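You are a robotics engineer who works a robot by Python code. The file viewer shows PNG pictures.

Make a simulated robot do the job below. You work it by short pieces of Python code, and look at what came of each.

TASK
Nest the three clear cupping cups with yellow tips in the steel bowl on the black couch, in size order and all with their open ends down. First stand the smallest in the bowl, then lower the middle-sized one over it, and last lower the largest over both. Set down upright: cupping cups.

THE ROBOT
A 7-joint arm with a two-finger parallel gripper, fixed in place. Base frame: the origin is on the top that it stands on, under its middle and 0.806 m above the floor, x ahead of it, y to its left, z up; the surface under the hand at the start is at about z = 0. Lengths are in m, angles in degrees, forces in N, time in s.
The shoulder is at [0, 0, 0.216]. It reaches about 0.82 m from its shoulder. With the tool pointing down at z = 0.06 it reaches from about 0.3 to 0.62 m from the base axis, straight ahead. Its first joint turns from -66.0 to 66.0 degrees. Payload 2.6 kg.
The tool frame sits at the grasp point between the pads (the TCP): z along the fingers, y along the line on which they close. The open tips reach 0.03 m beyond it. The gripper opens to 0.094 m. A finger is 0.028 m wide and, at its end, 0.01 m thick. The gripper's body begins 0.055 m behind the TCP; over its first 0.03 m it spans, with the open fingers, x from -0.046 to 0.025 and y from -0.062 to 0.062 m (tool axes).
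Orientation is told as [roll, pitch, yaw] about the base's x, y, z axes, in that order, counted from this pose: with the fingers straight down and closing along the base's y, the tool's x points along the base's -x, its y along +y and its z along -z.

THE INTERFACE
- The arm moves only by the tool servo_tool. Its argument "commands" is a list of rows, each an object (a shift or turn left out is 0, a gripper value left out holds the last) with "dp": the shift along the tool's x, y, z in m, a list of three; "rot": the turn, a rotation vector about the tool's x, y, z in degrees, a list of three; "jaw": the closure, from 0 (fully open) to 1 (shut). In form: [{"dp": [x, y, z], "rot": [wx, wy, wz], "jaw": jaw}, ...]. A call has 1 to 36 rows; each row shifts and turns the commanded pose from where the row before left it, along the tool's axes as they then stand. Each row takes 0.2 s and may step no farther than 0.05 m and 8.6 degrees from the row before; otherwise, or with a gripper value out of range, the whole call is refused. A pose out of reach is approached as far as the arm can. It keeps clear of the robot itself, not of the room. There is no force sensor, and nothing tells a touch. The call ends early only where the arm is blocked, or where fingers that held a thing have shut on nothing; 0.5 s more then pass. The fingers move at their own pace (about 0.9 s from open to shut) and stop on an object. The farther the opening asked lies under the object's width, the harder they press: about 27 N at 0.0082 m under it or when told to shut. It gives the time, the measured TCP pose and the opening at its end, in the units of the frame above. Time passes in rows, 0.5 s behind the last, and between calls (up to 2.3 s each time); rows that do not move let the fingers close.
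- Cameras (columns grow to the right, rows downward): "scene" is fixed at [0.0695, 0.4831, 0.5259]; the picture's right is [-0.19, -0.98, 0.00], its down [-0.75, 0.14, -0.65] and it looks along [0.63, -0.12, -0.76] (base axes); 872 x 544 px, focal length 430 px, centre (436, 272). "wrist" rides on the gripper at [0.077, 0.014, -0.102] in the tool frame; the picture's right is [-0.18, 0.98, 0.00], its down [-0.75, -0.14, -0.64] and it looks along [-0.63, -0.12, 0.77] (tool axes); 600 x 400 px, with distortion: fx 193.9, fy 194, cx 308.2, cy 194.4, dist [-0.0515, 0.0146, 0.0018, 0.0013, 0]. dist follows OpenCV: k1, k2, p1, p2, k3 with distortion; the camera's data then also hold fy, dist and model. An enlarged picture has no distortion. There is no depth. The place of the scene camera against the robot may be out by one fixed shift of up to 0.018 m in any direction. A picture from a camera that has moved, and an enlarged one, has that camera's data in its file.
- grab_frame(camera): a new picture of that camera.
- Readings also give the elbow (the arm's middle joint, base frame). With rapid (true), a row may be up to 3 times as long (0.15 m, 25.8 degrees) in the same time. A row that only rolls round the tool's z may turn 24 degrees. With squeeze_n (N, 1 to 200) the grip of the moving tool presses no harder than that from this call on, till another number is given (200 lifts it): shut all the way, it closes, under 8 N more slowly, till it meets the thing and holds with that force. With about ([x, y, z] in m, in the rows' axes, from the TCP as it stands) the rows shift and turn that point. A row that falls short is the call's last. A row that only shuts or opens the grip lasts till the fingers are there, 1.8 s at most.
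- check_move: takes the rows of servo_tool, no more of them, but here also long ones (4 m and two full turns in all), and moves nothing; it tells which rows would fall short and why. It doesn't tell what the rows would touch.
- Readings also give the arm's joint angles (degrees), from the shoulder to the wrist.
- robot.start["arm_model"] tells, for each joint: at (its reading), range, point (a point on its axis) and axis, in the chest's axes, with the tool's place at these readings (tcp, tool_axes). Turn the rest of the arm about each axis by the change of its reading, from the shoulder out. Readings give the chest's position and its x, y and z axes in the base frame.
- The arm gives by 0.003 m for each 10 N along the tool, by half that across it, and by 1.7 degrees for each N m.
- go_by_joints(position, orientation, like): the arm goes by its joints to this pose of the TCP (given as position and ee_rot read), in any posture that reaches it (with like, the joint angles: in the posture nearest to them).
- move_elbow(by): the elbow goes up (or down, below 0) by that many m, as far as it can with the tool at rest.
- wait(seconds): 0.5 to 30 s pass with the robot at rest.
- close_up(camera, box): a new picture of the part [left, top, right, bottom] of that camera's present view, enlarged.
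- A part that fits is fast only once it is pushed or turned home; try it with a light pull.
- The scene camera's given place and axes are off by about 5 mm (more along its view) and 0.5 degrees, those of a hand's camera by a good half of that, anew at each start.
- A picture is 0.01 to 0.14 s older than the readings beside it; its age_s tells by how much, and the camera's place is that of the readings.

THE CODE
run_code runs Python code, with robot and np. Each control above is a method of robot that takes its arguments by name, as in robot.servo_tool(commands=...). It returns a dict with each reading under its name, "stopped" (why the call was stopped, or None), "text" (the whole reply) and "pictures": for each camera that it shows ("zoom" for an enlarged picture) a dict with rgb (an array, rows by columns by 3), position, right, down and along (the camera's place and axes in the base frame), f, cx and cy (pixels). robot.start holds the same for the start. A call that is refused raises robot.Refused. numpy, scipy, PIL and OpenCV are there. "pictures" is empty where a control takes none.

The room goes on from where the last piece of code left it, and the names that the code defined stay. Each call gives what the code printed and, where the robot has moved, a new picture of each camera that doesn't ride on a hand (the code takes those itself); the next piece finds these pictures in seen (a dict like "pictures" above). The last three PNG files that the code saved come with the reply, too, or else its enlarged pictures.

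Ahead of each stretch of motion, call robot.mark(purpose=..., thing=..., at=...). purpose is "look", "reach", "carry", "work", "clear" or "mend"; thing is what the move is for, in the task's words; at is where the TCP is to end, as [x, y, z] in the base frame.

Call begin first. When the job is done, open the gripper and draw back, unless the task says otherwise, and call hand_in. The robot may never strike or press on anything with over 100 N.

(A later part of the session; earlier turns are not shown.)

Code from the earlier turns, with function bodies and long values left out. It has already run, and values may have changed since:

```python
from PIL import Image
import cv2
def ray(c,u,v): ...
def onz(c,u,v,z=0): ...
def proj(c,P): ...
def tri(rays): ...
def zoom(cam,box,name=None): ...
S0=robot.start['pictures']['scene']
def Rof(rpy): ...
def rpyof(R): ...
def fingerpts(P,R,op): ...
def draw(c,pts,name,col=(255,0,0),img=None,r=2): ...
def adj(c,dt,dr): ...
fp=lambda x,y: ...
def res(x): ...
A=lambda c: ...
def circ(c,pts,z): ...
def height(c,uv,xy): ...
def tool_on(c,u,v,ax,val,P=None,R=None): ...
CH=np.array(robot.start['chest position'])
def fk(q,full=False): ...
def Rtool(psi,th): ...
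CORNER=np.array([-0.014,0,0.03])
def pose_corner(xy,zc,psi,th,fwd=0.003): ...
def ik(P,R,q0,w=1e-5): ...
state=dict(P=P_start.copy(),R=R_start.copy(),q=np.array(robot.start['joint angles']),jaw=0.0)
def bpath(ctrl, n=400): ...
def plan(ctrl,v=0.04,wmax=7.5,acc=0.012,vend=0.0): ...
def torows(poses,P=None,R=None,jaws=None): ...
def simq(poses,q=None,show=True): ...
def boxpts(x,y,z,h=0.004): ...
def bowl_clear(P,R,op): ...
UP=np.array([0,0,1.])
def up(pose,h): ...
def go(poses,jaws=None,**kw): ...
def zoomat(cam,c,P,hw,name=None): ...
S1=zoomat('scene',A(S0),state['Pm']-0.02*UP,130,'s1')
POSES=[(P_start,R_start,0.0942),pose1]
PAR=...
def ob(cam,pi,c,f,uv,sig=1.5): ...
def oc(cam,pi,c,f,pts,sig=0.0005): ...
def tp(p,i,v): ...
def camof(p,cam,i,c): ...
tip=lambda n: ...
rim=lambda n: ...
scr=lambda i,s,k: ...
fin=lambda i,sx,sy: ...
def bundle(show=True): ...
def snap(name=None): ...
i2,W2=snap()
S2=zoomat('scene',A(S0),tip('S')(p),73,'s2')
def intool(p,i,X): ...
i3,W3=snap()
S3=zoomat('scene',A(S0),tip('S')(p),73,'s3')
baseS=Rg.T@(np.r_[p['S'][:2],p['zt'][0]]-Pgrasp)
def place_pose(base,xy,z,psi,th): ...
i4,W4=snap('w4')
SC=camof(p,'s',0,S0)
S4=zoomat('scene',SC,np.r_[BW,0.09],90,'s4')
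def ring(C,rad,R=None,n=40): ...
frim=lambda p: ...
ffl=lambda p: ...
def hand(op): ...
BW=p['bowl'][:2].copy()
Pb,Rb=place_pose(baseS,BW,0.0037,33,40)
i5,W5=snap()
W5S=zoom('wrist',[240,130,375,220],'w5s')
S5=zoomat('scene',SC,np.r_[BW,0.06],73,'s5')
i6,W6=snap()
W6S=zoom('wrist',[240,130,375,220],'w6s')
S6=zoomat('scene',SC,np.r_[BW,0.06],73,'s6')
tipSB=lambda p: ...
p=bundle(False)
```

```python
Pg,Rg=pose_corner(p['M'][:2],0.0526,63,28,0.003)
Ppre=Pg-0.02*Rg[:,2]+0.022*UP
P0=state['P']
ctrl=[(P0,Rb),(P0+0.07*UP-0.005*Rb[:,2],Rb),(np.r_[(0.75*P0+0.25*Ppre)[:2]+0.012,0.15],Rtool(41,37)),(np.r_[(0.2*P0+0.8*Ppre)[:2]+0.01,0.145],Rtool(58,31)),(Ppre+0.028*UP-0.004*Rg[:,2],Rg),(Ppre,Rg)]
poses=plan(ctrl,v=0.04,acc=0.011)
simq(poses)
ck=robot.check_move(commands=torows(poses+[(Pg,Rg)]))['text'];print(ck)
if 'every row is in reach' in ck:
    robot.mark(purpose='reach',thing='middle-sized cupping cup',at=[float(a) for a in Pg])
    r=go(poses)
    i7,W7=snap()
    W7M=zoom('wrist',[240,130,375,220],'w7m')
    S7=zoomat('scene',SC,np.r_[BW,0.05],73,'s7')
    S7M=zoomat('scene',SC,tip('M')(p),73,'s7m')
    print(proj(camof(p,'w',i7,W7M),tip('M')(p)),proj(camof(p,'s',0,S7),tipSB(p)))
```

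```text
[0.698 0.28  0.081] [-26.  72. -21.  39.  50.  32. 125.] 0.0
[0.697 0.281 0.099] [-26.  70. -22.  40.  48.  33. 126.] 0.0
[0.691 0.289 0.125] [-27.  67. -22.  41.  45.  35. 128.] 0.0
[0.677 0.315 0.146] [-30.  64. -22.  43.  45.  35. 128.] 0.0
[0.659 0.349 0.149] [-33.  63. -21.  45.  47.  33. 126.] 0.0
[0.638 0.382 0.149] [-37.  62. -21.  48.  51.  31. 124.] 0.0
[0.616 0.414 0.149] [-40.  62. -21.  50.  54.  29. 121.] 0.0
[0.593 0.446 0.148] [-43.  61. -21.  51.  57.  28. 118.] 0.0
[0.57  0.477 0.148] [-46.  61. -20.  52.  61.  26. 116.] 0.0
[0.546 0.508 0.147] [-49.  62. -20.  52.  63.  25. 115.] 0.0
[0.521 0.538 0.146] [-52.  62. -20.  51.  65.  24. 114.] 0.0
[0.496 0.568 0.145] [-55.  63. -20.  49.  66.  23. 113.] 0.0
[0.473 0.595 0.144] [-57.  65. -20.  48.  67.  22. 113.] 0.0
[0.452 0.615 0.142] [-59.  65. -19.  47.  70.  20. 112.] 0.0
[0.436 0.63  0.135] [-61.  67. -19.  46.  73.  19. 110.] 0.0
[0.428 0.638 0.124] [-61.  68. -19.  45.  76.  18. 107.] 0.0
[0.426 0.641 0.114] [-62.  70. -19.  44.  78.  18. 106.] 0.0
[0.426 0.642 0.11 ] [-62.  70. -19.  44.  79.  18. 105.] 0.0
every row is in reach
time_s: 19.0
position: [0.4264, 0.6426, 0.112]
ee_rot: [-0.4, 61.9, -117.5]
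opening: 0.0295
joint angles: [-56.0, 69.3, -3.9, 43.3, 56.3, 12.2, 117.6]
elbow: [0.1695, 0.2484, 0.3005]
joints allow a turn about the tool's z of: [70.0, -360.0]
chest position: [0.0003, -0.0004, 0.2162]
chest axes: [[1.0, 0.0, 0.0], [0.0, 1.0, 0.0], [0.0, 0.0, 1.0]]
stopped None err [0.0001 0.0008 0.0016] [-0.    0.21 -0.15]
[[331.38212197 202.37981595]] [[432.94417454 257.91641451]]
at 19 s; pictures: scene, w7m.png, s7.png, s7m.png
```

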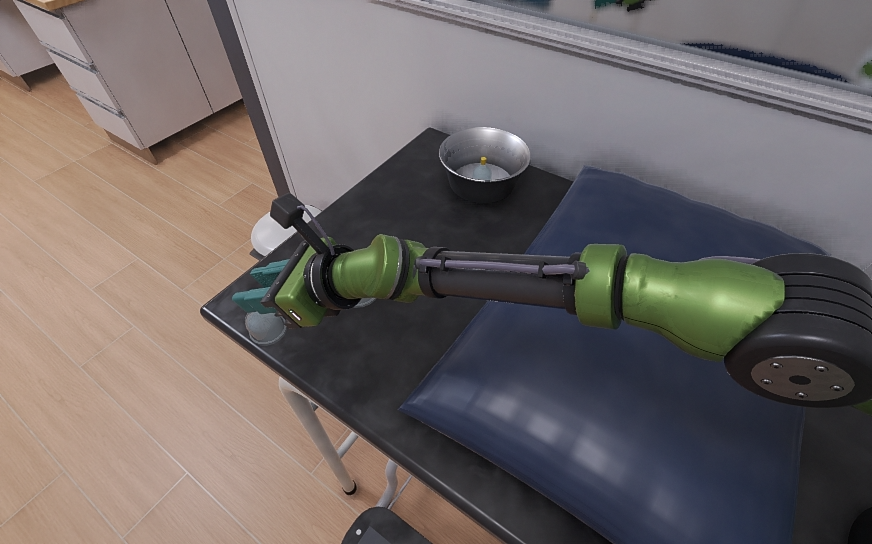

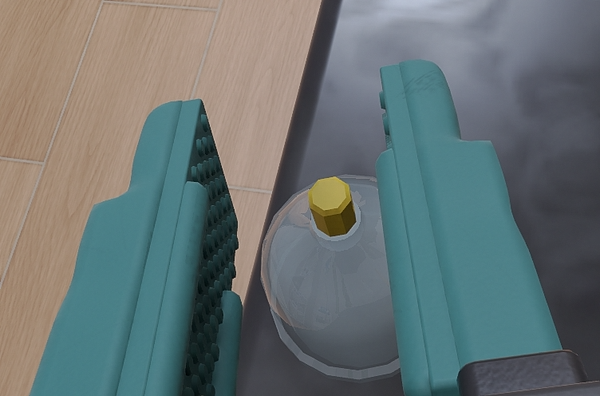

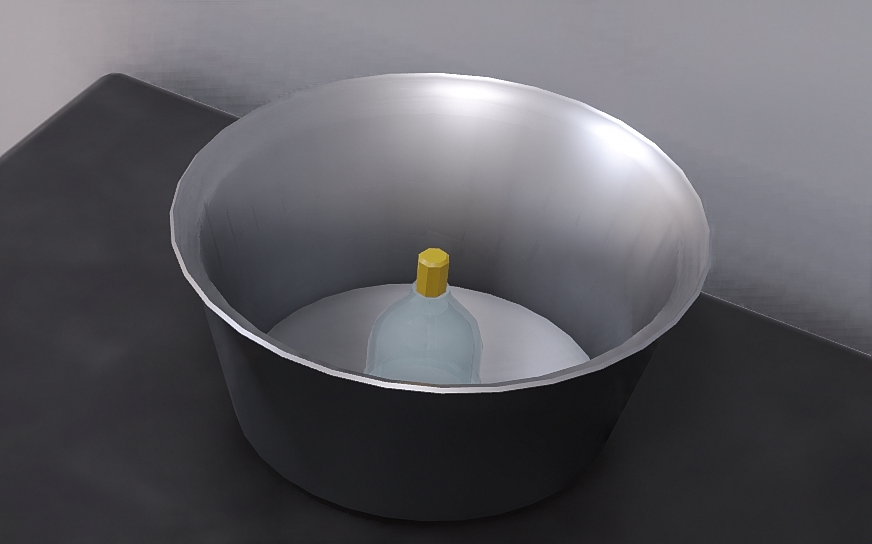

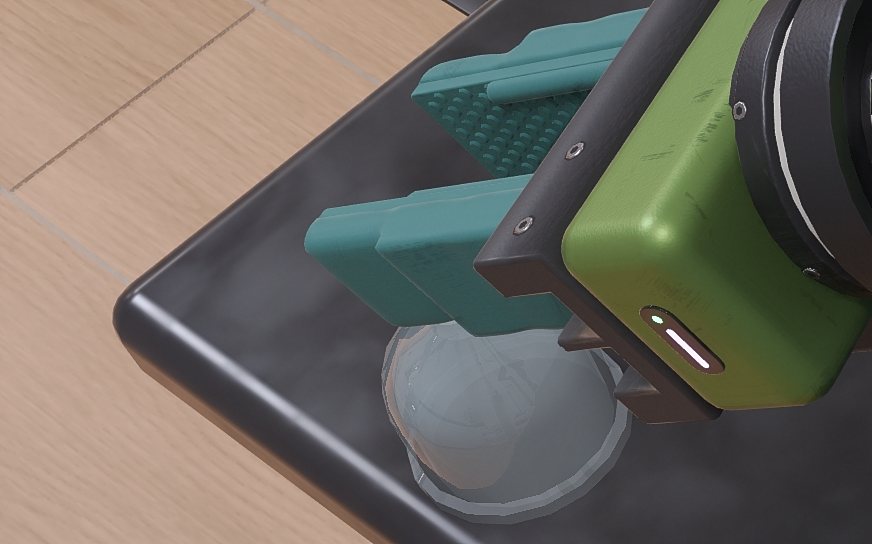

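```python
ob('w',i7,W7M,tip('M'),(329.3,193));ob('s',0,S7,tipSB,(434,255))
ob('s',i7,S7M,fin(i7,1,1),(411,96),2);ob('s',i7,S7M,scr(i7,-1,1),(524,225),1.5);ob('s',i7,S7M,scr(i7,-1,2),(574.5,150.5),1.5)
p=bundle(False);print(p['M'],p['SB'],p['p%d'%i7],p['zt'])
# offset of the true hand from the commanded one, as the pictures tell it
off=POSES[i7][0]+p['p%d'%i7][:3]-state['P'];print('off',off)
Pg,Rg=pose_corner(p['M'][:2],0.0526,63,28,0.003)
Pc=Pg-0.7*off
poses=plan([(state['P'],state['R']),(Pc+0.012*UP-0.004*Rg[:,2],Rg),(Pc,Rg)],v=0.015,acc=0.006)
r=go(poses)
i8,W8=snap()
W8M=zoom('wrist',[240,130,375,220],'w8m')
S8M=zoomat('scene',SC,tip('M')(p),73,'s8m')
print(proj(camof(p,'w',i8,W8M),tip('M')(p)))
```

```text
[0.4425437  0.67329645 0.06396667 0.02659639] [0.70870804 0.28802962] [-0.00020367 -0.00010007 -0.00039234 -0.00199796  0.00036049 -0.00076062] [0.0005988]
off [-0.00014262  0.0006979   0.00117282]
time_s: 20.7
position: [0.4341, 0.6574, 0.0779]
ee_rot: [-0.4, 61.8, -117.4]
opening: 0.0295
joint angles: [-58.1, 80.8, -14.6, 27.3, 53.0, 17.9, 128.7]
elbow: [0.1703, 0.2607, 0.2381]
joints allow a turn about the tool's z of: [50.0, -360.0]
chest position: [0.0003, -0.0004, 0.2162]
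chest axes: [[1.0, 0.0, 0.0], [0.0, 1.0, 0.0], [0.0, 0.0, 1.0]]
stopped None err [-0.0009 -0.0003 -0.0003] [-0.09  0.26 -0.05]
[[311.01491783 191.2477181 ]]
at 21 s; pictures: scene, w8m.png, s8m.png
```

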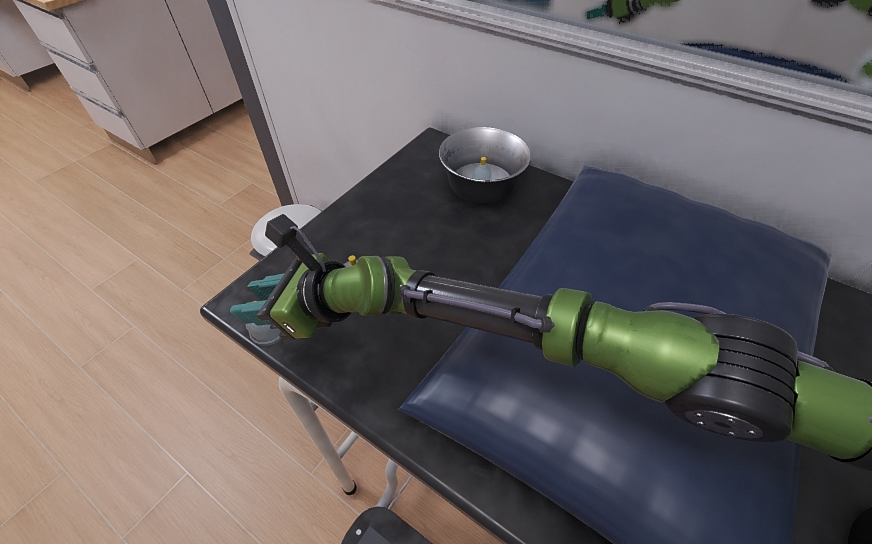

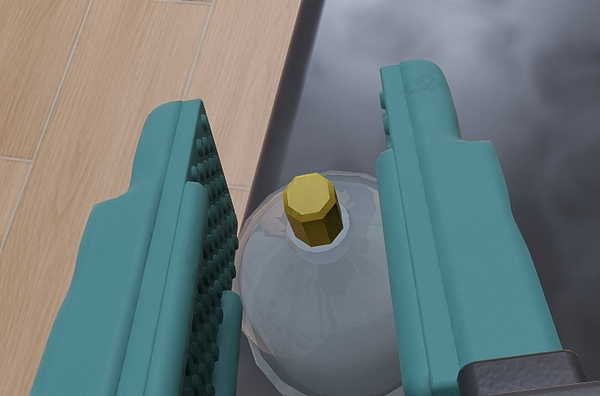

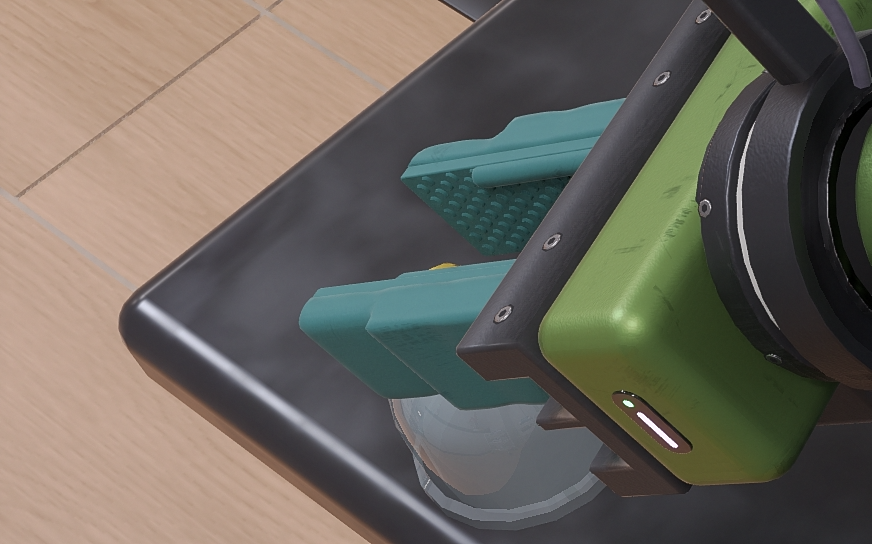

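```python
ob('w',i8,W8M,tip('M'),(310,195.5))
ob('s',i8,S8M,fin(i8,1,1),(401,179),2)
for s,k,uv in((-1,1,(503.5,314)),(-1,2,(552,242)),(1,2,(662,79)),(1,1,(704,16))): ob('s',i8,S8M,scr(i8,s,k),uv,1.5)
p=bundle(False);print(p['M'],p['zt'],p['p%d'%i8]);print('tip in tool',intool(p,i8,tip('M')(p)),'corner',tp(p,i8,CORNER))
baseM=intool(p,i8,np.r_[p['M'][:2],p['zt'][0]]);print(baseM)
r=go([(state['P'],state['R'])],jaws=[1.0],squeeze_n=14)
i9,W9=snap()
W9M=zoom('wrist',[235,135,385,235],'w9m')
S9M=zoomat('scene',SC,tip('M')(p),73,'s9m')
Pb,Rb=place_pose(baseM*np.array([1,0,1]),p['SB'],ffl(p)[1],38,28)
P0=state['P'];hd=np.array([np.cos(np.radians(57)),np.sin(np.radians(57)),0])
ctrl=[(P0,Rg),(P0+0.11*UP-0.012*hd,Rg),(0.8*P0+0.2*Pb+0.118*UP+np.array([.005,.005,0]),Rtool(60,28)),(0.2*P0+0.8*Pb+0.11*UP+np.array([.012,.01,0]),Rtool(45,28)),(Pb+0.105*UP,Rb),(Pb+0.068*UP,Rb)]
poses=plan(ctrl,v=0.035,acc=0.009)
simq(poses)
print(robot.check_move(commands=torows(poses+[(Pb,Rb)]))['text'])
```

```text
[0.44232846 0.6730973  0.06397491 0.02655245] [0.00058576] [ 0.00030378  0.00030857  0.00012203 -0.00002216 -0.00006901 -0.00036532]
tip in tool [-0.00368429  0.00009739  0.0216157 ] corner [0.44334855 0.67540004 0.05150783]
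[-0.06006596  0.00030387  0.05184571]
time_s: 22.2
position: [0.4345, 0.6573, 0.078]
ee_rot: [-0.3, 62.0, -117.4]
opening: 0.009
joint angles: [-58.0, 80.2, -13.2, 28.3, 53.6, 17.0, 127.2]
elbow: [0.1676, 0.2628, 0.2428]
joints allow a turn about the tool's z of: [50.0, -360.0]
chest position: [0.0003, -0.0004, 0.2162]
chest axes: [[1.0, 0.0, 0.0], [0.0, 1.0, 0.0], [0.0, 0.0, 1.0]]
stopped None err [-0.0005 -0.0004 -0.0002] [ 0.06  0.13 -0.14]
[0.435 0.657 0.084] [-58.  79. -13.  29.  54.  17. 127.] 0.0
[0.434 0.656 0.099] [-58.  77. -13.  32.  54.  17. 126.] 0.0
[0.434 0.652 0.121] [-58.  73. -13.  35.  52.  18. 127.] 0.0
[0.436 0.646 0.151] [-58.  69. -13.  37.  49.  20. 129.] 0.0
[0.445 0.634 0.181] [-57.  65. -14.  40.  47.  22. 130.] 0.0
[0.465 0.612 0.193] [-55.  63. -14.  42.  49.  23. 126.] 0.0
[0.488 0.587 0.195] [-53.  61. -13.  45.  54.  24. 120.] 0.0
[0.509 0.561 0.195] [-50.  59. -13.  48.  58.  24. 114.] 0.0
[0.529 0.534 0.195] [-48.  58. -13.  51.  62.  24. 110.] 0.0
[0.55  0.507 0.194] [-45.  57. -13.  52.  65.  25. 106.] 0.0
[0.569 0.48  0.194] [-42.  57. -13.  54.  67.  25. 103.] 0.0
[0.589 0.453 0.193] [-40.  56. -13.  54.  69.  26. 100.] 0.0
[0.609 0.426 0.192] [-37.  57. -13.  54.  69.  27.  99.] 0.0
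[0.628 0.398 0.191] [-34.  57. -14.  54.  69.  28.  98.] 0.0
[0.646 0.37  0.19 ] [-31.  58. -14.  53.  69.  29.  98.] 0.0
[0.663 0.342 0.189] [-29.  58. -14.  52.  69.  30.  98.] 0.0
[0.676 0.317 0.188] [-26.  59. -14.  51.  69.  30.  98.] 0.0
[0.686 0.297 0.183] [-25.  59. -14.  51.  70.  30.  97.] 0.0
[0.692 0.284 0.172] [-24.  60. -14.  52.  73.  29.  94.] 0.0
[0.694 0.278 0.161] [-23.  61. -14.  52.  75.  29.  91.] 0.0
[0.695 0.277 0.152] [-23.  62. -14.  52.  78.  29.  89.] 0.0
[0.695 0.277 0.149] [-23.  62. -14.  52.  78.  29.  89.] 0.0
every row is in reach
at 22 s; pictures: scene, w9m.png, s9m.png
```

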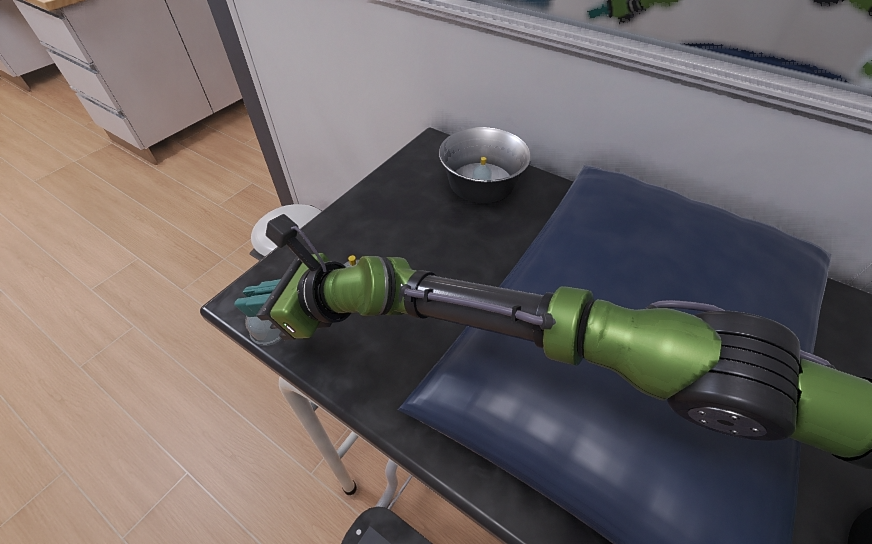

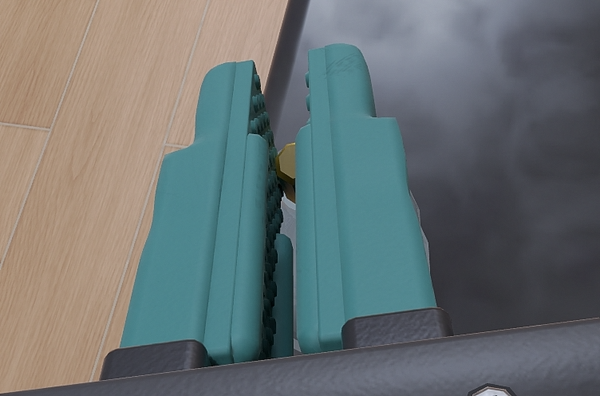

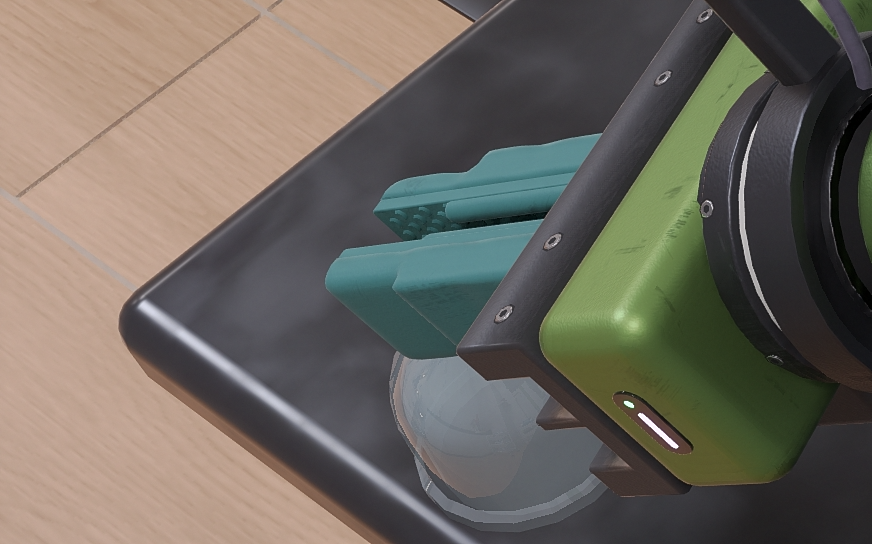

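```python
robot.mark(purpose='carry',thing='middle-sized cupping cup',at=[float(a) for a in Pb+0.005*UP])
r=go(poses)
i10,W10=snap()
W10M=zoom('wrist',[235,135,385,235],'w10m')
SC=camof(p,'s',0,S0)
S10=zoomat('scene',SC,np.r_[BW,0.085],56,'s10')
def overlay(c,i,base,n,name,usecmd=False):
    P,R,op=POSES[i]
    if usecmd: P,R=state['P'],state['R']
    b=P+R@(base*np.array([1,0,1]))
    pts=np.vstack([ring(b,p[n][3],n=20),ring(b+(p[n][2]-0.0118)*UP,0.005,n=8),fingerpts(P,R,op+0.002)])
    draw(c,pts,name,r=1.5);return b
print(overlay(camof(p,'s',0,S10),i10,baseM,'M','s10o'),p['SB'])
```

```text
time_s: 27.1
position: [0.6951, 0.2781, 0.1479]
ee_rot: [-0.6, 62.1, -142.3]
opening: 0.009
joint angles: [-16.1, 61.7, 1.6, 51.6, 64.4, 22.4, 94.0]
elbow: [0.2776, 0.0783, 0.3382]
joints allow a turn about the tool's z of: [80.0, -350.0]
chest position: [0.0003, -0.0004, 0.2162]
chest axes: [[1.0, 0.0, 0.0], [0.0, 1.0, 0.0], [0.0, 0.0, 1.0]]
stopped None err [ 0.0002  0.0008 -0.0012] [0.28 0.09 0.23]
[0.70878079 0.28935989 0.07055694] [0.70873647 0.28808089]
at 27 s; pictures: scene, w10m.png, s10.png, s10o.png
```

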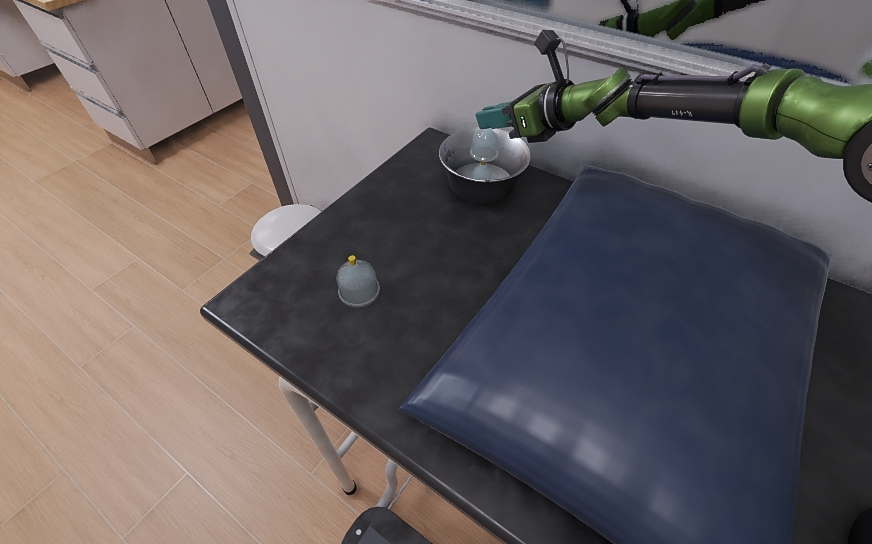

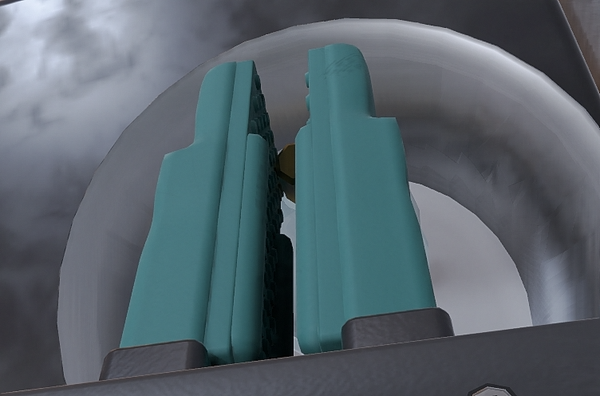

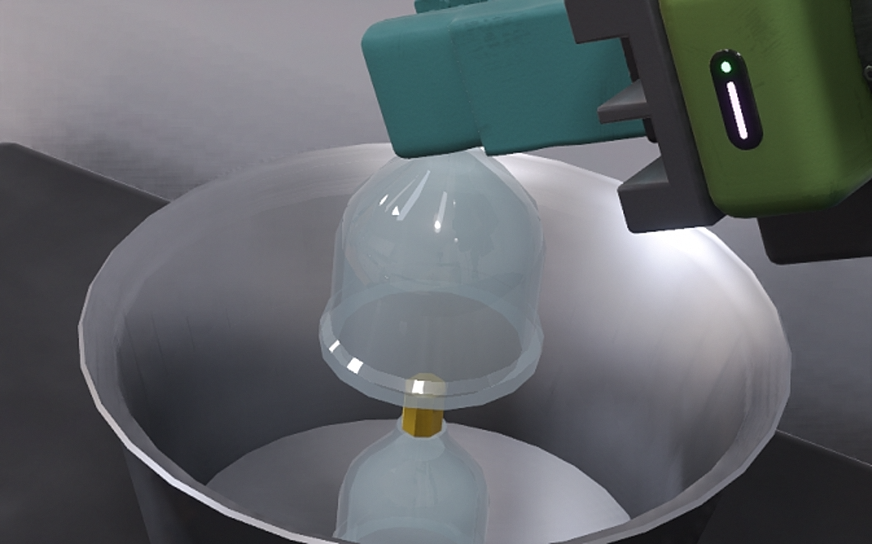

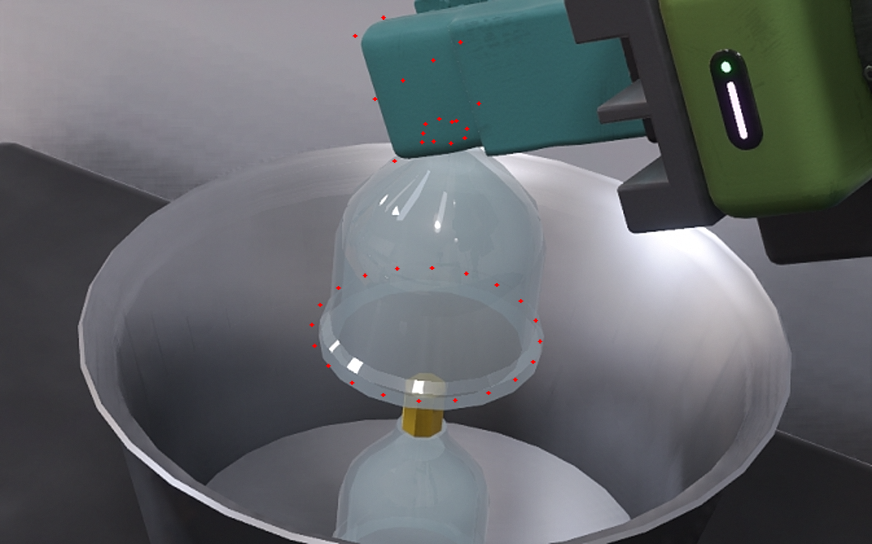

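```python
oc('w',i10,W10M,frim,[(57,325),(60,265),(78,203),(128,124),(190,68),(285,28),(345,18),(440,28),(525,61),(590,112)],0.001)
oc('w',i10,W10M,ffl,[(412,182),(450,197),(485,224),(514,264),(527,295),(532,322)],0.0007)
oc('w',i6,W6S,ffl,[(182,97),(238,54),(283,36),(327,28),(372,28),(417,36),(461,53),(500,77),(536,109),(586,194),(597,240)],0.0007)
p=bundle(False);print(p['SB'],p['bowl'],p['p%d'%i10])
bM=tp(p,i10,baseM*np.array([1,0,1]));print('M base',bM)
c=camof(p,'s',0,S10)
o,d=ray(c,431,341);lat=np.cross(UP,d);lat/=np.linalg.norm(lat);dep=np.cross(lat,UP)
o2,d2=ray(c,424,381)
XM=o+d*np.linalg.norm(bM-o);XS=o2+d2*np.linalg.norm(tipSB(p)-o)
print('lat',lat,(XS-XM)@lat,(tipSB(p)-bM)@lat,'dep',dep,(tipSB(p)-bM)@dep)
```

```text
[0.70905621 0.28781596] [0.70880129 0.28714889 0.06804074 0.08309231 0.06088958 0.05927017 0.00297259] [-0.00057495  0.00043246 -0.00017687  0.00046322  0.00065261  0.00008928]
M base [0.70815436 0.28982939 0.07037638]
lat [ 0.30996751  0.95074715 -0.        ] 0.0007187924573176823 -0.001634716313383658 dep [ 0.95074715 -0.30996751  0.        ] 0.0014815358868220413
at 27 s; pictures: none, as the robot has not moved
```

```python
BOX=[411,105,557,196]
S10b=zoom('scene',BOX)
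c=camof(p,'s',0,S10b)
im=c['rgb'].copy()
def big(c,x0,y0,x1,y1,k=3):
    d=dict(c);d['rgb']=cv2.resize(c['rgb'][y0:y1,x0:x1],None,fx=k,fy=k,interpolation=cv2.INTER_CUBIC)
    d['f']=c['f']*k;d['cx']=(c['cx']-x0)*k;d['cy']=(c['cy']-y0)*k;return d
B=big(c,290,110,590,440)
pts=np.vstack([[np.r_[p['SB'],z] for z in np.arange(0,0.13,0.01)],ring(np.r_[p['SB'],0.0695],0.026,n=24),ring(np.r_[p['SB'],0.02],0.0182,n=24)])
draw(B,pts,'b',r=2);
```

```text
at 27 s; pictures: b.png
```

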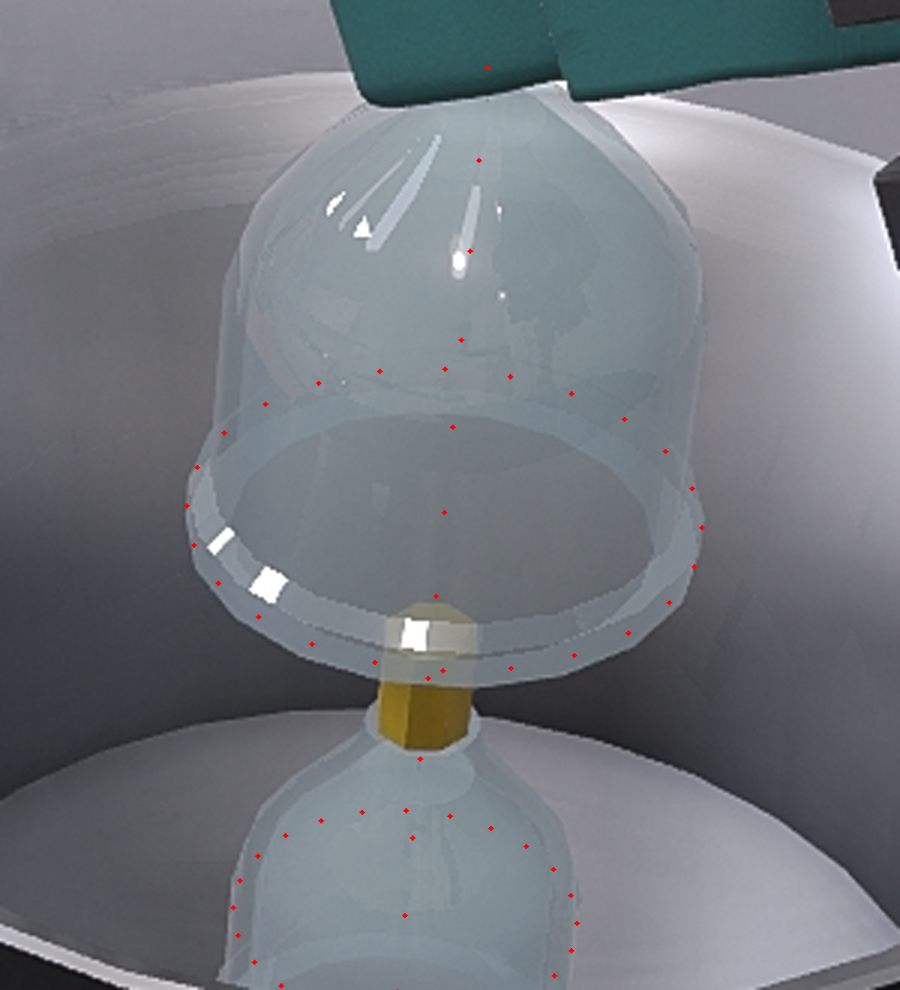

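```python
Ph=state['P'].copy()
P1=Ph+0.0008*dep+0.0002*lat-0.056*UP
poses=plan([(Ph,Rb),(P1+0.04*UP,Rb),(P1,Rb)],v=0.012,acc=0.004)
r=go(poses)
i11,W11=snap()
W11M=zoom('wrist',[235,135,385,235],'w11m')
S11=zoom('scene',BOX,'s11')
c=camof(p,'s',0,S11)
B=big(c,290,200,590,500)
pts=np.vstack([[np.r_[p['SB'],z] for z in np.arange(0,0.09,0.01)],ring(np.r_[p['SB'],0.02],0.0182,n=24)])
draw(B,pts,'b',r=2);
```

```text
time_s: 29.2
position: [0.6975, 0.277, 0.1]
ee_rot: [-0.4, 62.8, -142.2]
opening: 0.009
joint angles: [-11.8, 67.1, 11.4, 51.4, 71.3, 16.8, 81.0]
elbow: [0.2885, 0.0648, 0.3092]
joints allow a turn about the tool's z of: [90.0, -350.0]
chest position: [0.0003, -0.0004, 0.2162]
chest axes: [[1.0, 0.0, 0.0002], [0.0, 1.0, 0.0001], [-0.0002, -0.0001, 1.0]]
stopped None err [ 0.0018 -0.0002  0.0069] [ 0.64 -0.52  0.15]
at 29 s; pictures: scene, w11m.png, s11.png, b.png
```

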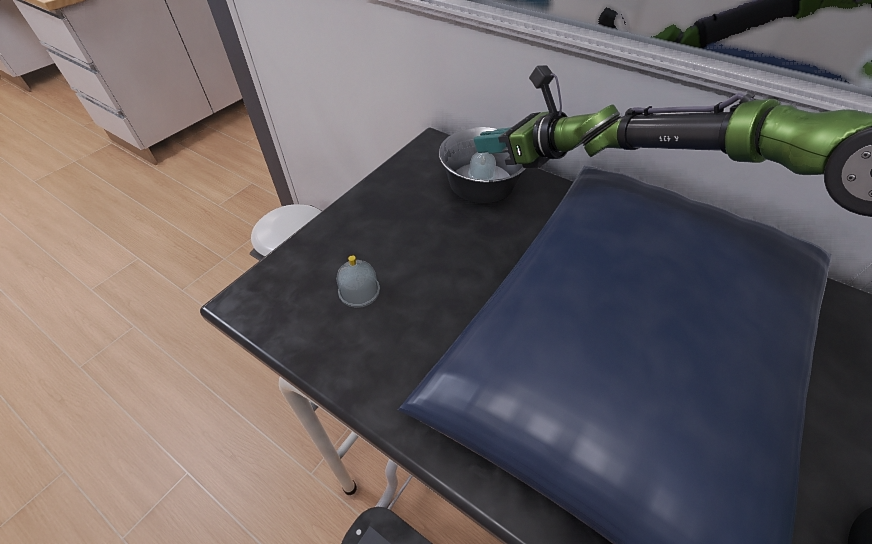

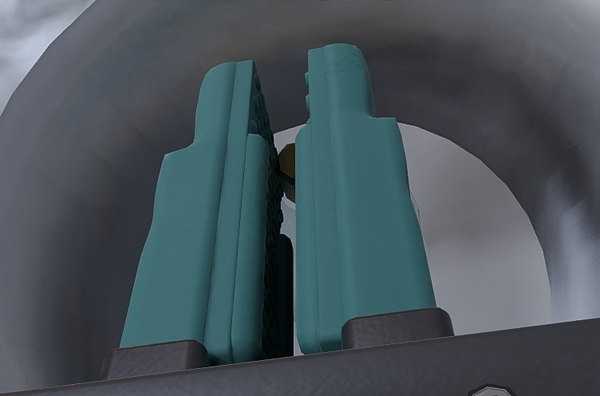

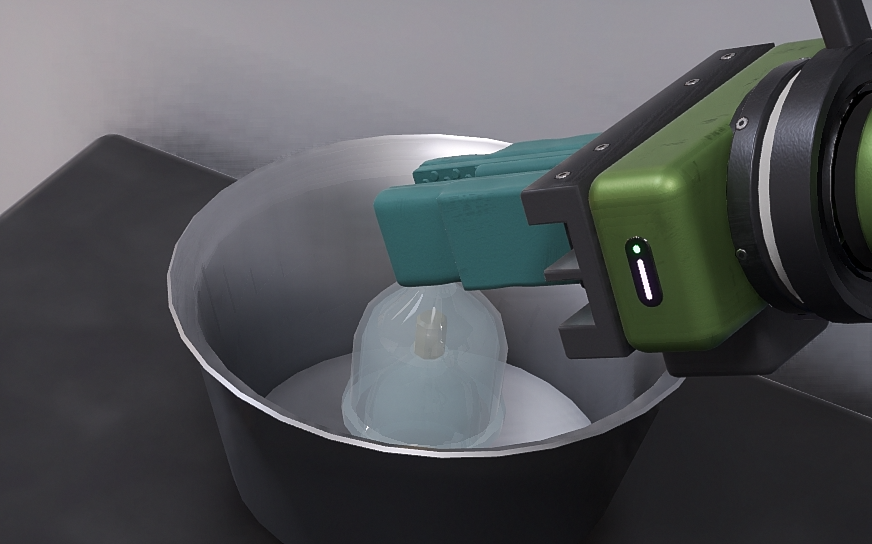

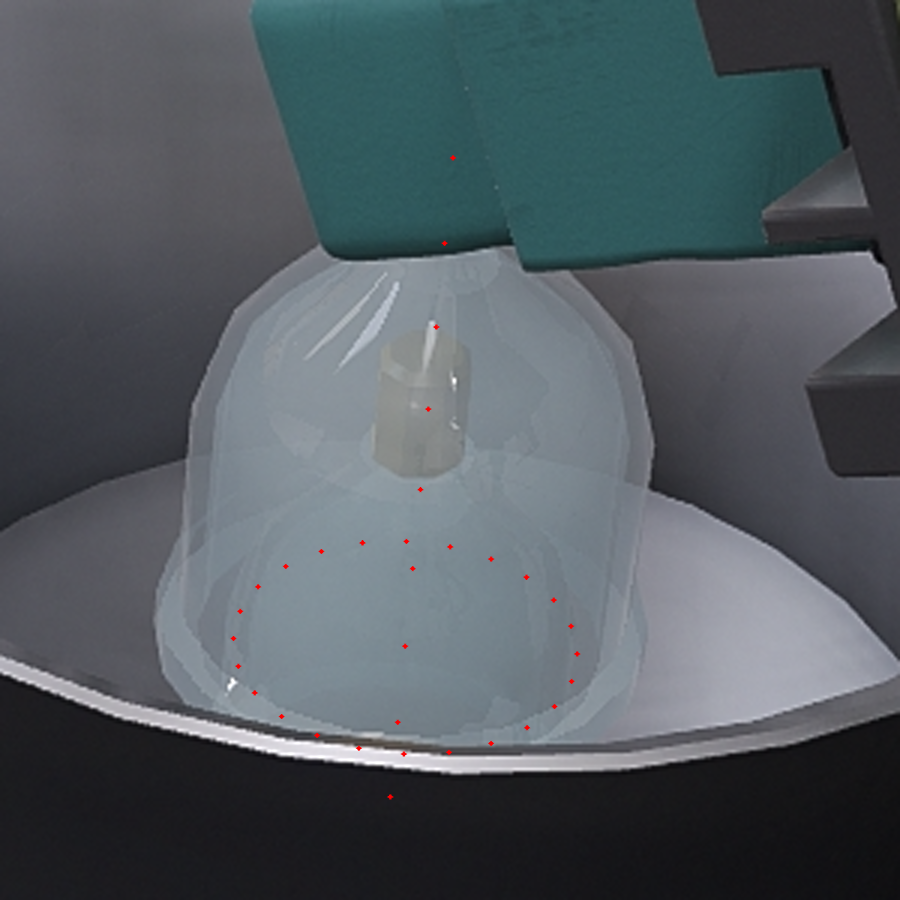

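```python
P2=state['P']+0.0068*UP
r=go([(0.5*(state['P']+P2),Rb),(P2,Rb)])
i12,W12=snap()
W12M=zoom('wrist',[235,135,385,235],'w12m')
S12=zoom('scene',BOX,'s12')
c=camof(p,'s',0,S12)
B=big(c,290,200,590,500)
draw(B,pts,'b',r=2);
```

```text
time_s: 29.8
position: [0.6973, 0.277, 0.1003]
ee_rot: [-0.4, 62.4, -142.4]
opening: 0.009
joint angles: [-12.4, 66.9, 10.1, 51.3, 70.4, 17.3, 82.7]
elbow: [0.288, 0.0678, 0.3126]
joints allow a turn about the tool's z of: [90.0, -350.0]
chest position: [0.0003, -0.0004, 0.2162]
chest axes: [[1.0, 0.0, 0.0], [0.0, 1.0, 0.0], [0.0, 0.0, 1.0]]
stopped None err [ 0.0016 -0.0002  0.0004] [ 0.39 -0.2  -0.05]
at 30 s; pictures: scene, w12m.png, s12.png, b.png
```

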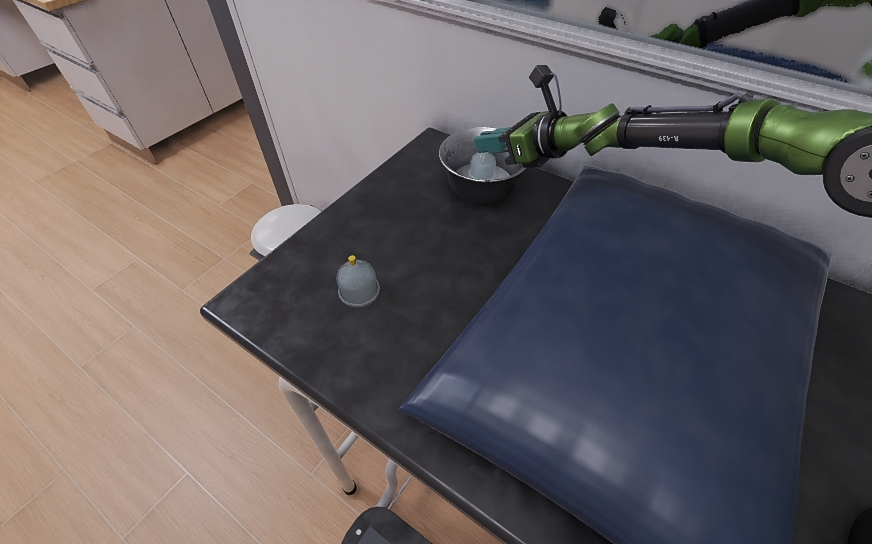

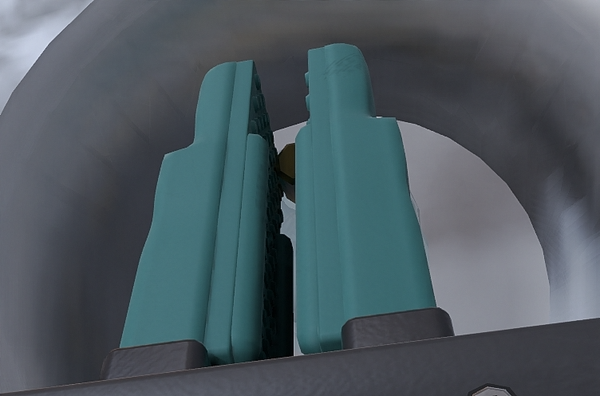

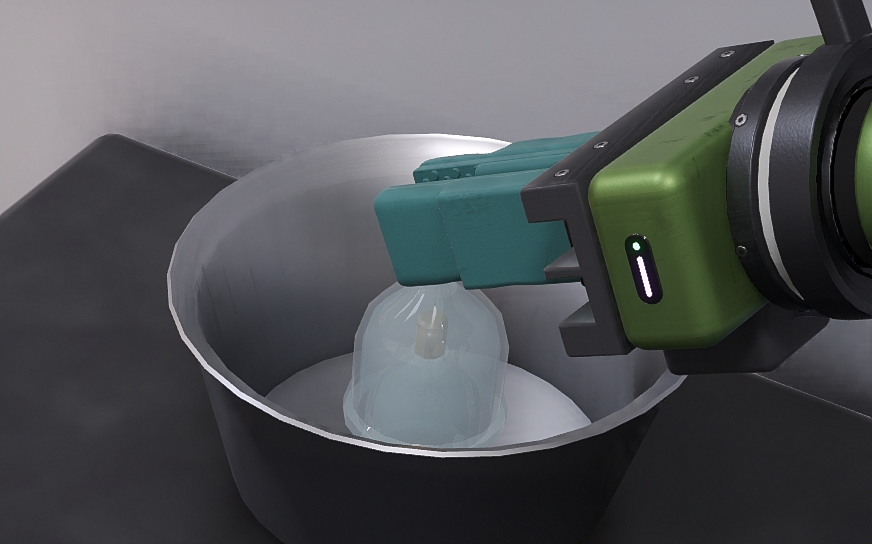

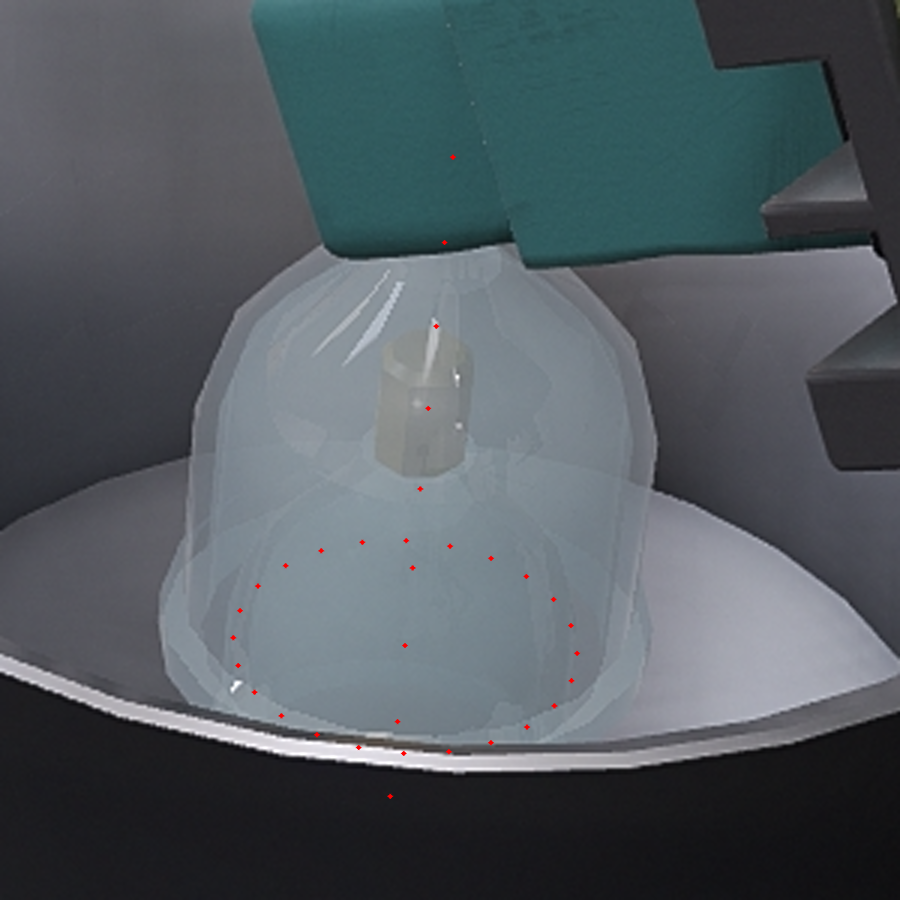

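```python
oc('w',i12,W12M,ffl,[(275,130),(305,122),(400,121),(435,131),(470,151),(503,180),(527,214),(543,251),(550,290),(549,320)],0.0007)
p=bundle(False);print(p['SB'],p['bowl'],p['p%d'%i12])
tM=np.array([-0.0037,0,0.0216])
for X in (tp(p,i12,baseM*np.array([1,0,1])),tp(p,i12,tM)): print(X,(X-tipSB(p))@lat,(X-tipSB(p))@dep)
```

```text
[0.70885603 0.2879086 ] [0.7085724  0.28727215 0.0680581  0.08305349 0.06083444 0.05923354 0.00297124] [ 0.00088611 -0.00037321  0.00037314 -0.0003054  -0.00089625 -0.00010696]
[0.71238916 0.28794209 0.02343238] 0.0011269965059480657 0.0033487244876388086
[0.71191465 0.28737395 0.08739625] 0.0004397515090229238 0.003073700214445485
at 30 s; pictures: none, as the robot has not moved
```

```python
PAR['led']=([0.007,-0.047,-0.085],[.02]*3)
def ledpx(c,u,v,h=9):
    a=c['rgb'][v-h:v+h+1,u-h:u+h+1].astype(float);g=a[...,1]
    m=(g>200).astype(np.uint8);n,l,s,ce=cv2.connectedComponentsWithStats(m)
    k=1+np.argmin([np.hypot(*(ce[j]-h)) for j in range(1,n)]);return ce[k]+[u-h+.5,v-h+.5]
for i,c,uv in((1,S1,(592,258)),(i2,S2,(727,294)),(i3,S3,(732,283)),(i4,S4,(547,121)),(i5,S5,(553,226)),(i6,S6,(554,232)),(i7,S7M,(657,319)),(i8,S8M,(628,404)),(i9,S9M,(628,404)),(i10,S10,(726,67)),(i11,S11,(636,249)),(i12,S12,(636,246))):
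    uv2=ledpx(c,*uv);ob('s',i,c,(lambda i:lambda p:tp(p,i,p['led']))(i),uv2,1.0)
for s,k,uv in((-1,1,(561.5,173)),(-1,2,(601,145)),(1,2,(692,79.5)),(1,1,(728,54))): ob('s',i12,S12,scr(i12,s,k),uv,1.5)
oc('w',i11,W11M,ffl,[(275,134),(305,125),(400,123),(435,134),(470,153),(503,182),(527,216),(543,253),(551,292),(550,320)],0.0007)
p=bundle()
for i in (i10,i11,i12):
  for X in (tp(p,i,baseM*np.array([1,0,1])),tp(p,i,tM)): print(i,X,(X-tipSB(p))@lat,(X-tipSB(p))@dep)
Bs=[]
for i,c,y0 in((i10,S10b,90),(i12,S12,200)):
    B=big(camof(p,'s',0,c),310,y0,550,y0+280);b=tp(p,i,baseM*np.array([1,0,1]))
    Bs.append(draw(B,np.vstack([ring(b,0.026,n=24),ring(b+0.025*UP,0.0238,n=24)]),None))
Image.fromarray(np.hstack(Bs)).save('b.png')
```

```text
sc [-0.0003  0.013   0.0032  0.0018  0.0045  0.0017] +- [0.0006 0.0008 0.0008 0.0012]
wr [ 0.0014 -0.0005 -0.0024 -0.0041 -0.0003  0.0014] +- [0.0004 0.0002 0.0005 0.0013]
zt [0.001] +- [0.0008]
S [0.3914 0.5525 0.0526 0.0203] +- [0.0004 0.0004 0.0006 0.0003]
M [0.4423 0.6728 0.0636 0.0269] +- [0.0004 0.0006 0.0008 0.0005]
L [0.489  0.5384 0.076  0.0323] +- [0.0008 0.0005 0.0009 0.0005]
screw [ 0.0242  0.0393  0.0216 -0.0636] +- [0.0003 0.0001 0.0001 0.0005]
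fing [0.0134 0.0301 0.0008] +- [0.0002 0.0004 0.0002]
bowl [0.7081 0.2872 0.0687 0.0829 0.0602 0.0589 0.0038] +- [0.0005 0.0004 0.0007 0.0002]
p0 [-0.0006 -0.0003 -0.0002 -0.0001  0.0004  0.0002] +- [0.0004 0.0005 0.0005 0.0014]
p1 [ 0.0001 -0.      0.0006 -0.0018  0.0013 -0.    ] +- [0.0003 0.0003 0.0004 0.0014]
p2 [ 0.0004 -0.0009  0.0003  0.0026 -0.0009  0.001 ] +- [0.0003 0.0003 0.0004 0.0016]
p3 [-0.      0.0007 -0.     -0.0003 -0.     -0.0004] +- [0.0004 0.0003 0.0005 0.0017]
p4 [-0.0002  0.0001  0.0007  0.0015  0.0003  0.0006] +- [0.0004 0.0003 0.0004 0.0014]
p5 [-0.0002  0.0004 -0.0002 -0.0012  0.0018 -0.0008] +- [0.0004 0.0003 0.0004 0.0015]
SB [0.7084 0.2877] +- [0.0006 0.0004]
p6 [ 0.     -0.0003 -0.0003  0.     -0.0009  0.0003] +- [0.0004 0.0003 0.0004 0.0015]
p7 [-0.0003 -0.0004 -0.0005 -0.0024  0.0008 -0.0008] +- [0.0004 0.0003 0.0004 0.0015]
p8 [ 0.0004  0.0001  0.0001 -0.0003  0.0003 -0.0001] +- [0.0004 0.0003 0.0004 0.0015]
p9 [ 0.0002  0.0002  0.0002 -0.0001  0.0002 -0.    ] +- [0.0004 0.0004 0.0005 0.0017]
p10 [-0.001   0.0004  0.0004  0.001   0.0023  0.0005] +- [0.0004 0.0003 0.0004 0.0015]
p11 [ 0.0005  0.0001 -0.0004  0.0002 -0.0023 -0.0002] +- [0.0004 0.0003 0.0004 0.0015]
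p12 [ 0.0008 -0.0002 -0.0007  0.0003 -0.003  -0.0002] +- [0.0004 0.0003 0.0004 0.0015]
led [ 0.0066 -0.049  -0.0891] +- [0.0004 0.0003 0.0006]
[0.9, 0.7, 1.6, 0.8, 0.7, 1.4, 0.5, 0.3, 1.8, 1.0, 0.3, 2.6, 0.8, 0.3, 0.7, 1.6, 0.6, 0.4, 0.6, 1.5, 1.0, 1.7, 1.1, 2.0, 0.2, 0.2, 0.2, 0.5, 0.5, 0.3, 0.8, 0.6, 0.4, 0.1, 0.7, 0.9, 1.1, 0.6, 2.5, 3.4, 3.1, 0.6, 0.9, 1.1, 0.7, 0.4, 1.0, 1.1, 0.5, 2.7, 0.9, 0.7, 0.1, 0.7, 0.1, 0.3, 0.0, 0.2, 0.4, 0.1, 0.7, 0.7, 0.7, 1.0, 0.7, 0.7, 0.3, 1.0, 0.9, 0.5, 0.4, 0.4, 0.1, 0.4, 0.9, 0.4, 0.4, 0.4, 0.3, 0.4, 0.7]
10 [0.70762534 0.289814   0.07097046] 0.0017618544737693011 -0.0013685733933283062
10 [0.70768871 0.28928265 0.13493638] 0.0012763179732971832 -0.0011436237839923882
11 [0.71269466 0.28882901 0.0225311 ] 0.0023966999103565575 0.003756380463161541
11 [0.71177653 0.2879539  0.08648668] 0.0012801064114713809 0.003154730004374073
12 [0.71243328 0.28810934 0.02243704] 0.0016314606995778895 0.003730955884464376
12 [0.71182401 0.28750456 0.08639944] 0.000867616736193713 0.0033391561125707763
at 30 s; pictures: b.png
```

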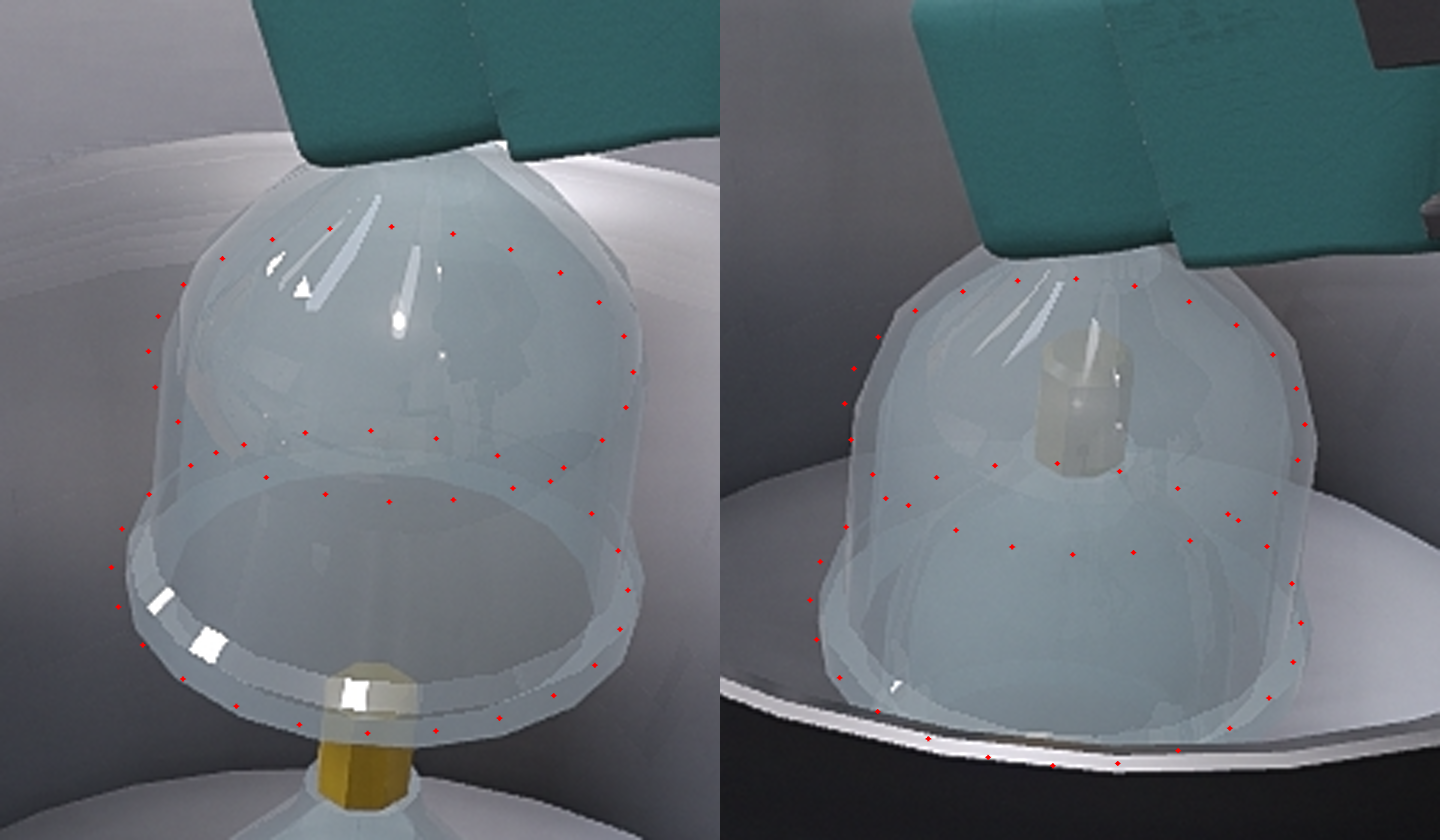

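```python
def shift(c0,c1,x0,y0,x1,y1,chan=None,m=12):
    f=(lambda a:a.astype(np.float32).mean(2)) if chan is None else chan
    a=f(c0['rgb'])[y0:y1,x0:x1];b=f(c1['rgb'])[y0-m:y1+m,x0-m:x1+m]
    k=4;a=cv2.resize(a,None,fx=k,fy=k,interpolation=cv2.INTER_CUBIC);b=cv2.resize(b,None,fx=k,fy=k,interpolation=cv2.INTER_CUBIC)
    s=cv2.matchTemplate(b,a,cv2.TM_CCOEFF_NORMED);_,v,_,l=cv2.minMaxLoc(s);return np.array(l)/k-m,round(v,2)
yel=lambda a:(a[...,0].astype(np.float32)-a[...,2])
print('bowl',shift(S10b,S12,160,200,330,440),shift(S10b,S12,300,445,640,520))
print('S tip',shift(S10b,S12,405,335,460,370,yel),shift(S10b,S12,405,300,460,370,yel))
a=big(S10b,380,290,490,400,6)['rgb'];b=big(S12,380,290,490,400,6)['rgb']
Image.fromarray(np.hstack([a,b])).save('b.png')
```

```text
bowl (array([0., 0.]), 1.0) (array([0., 0.]), 1.0)
S tip (array([-1.25, -1.  ]), 0.91) (array([-1.25, -2.  ]), 0.7)
at 30 s; pictures: b.png
```

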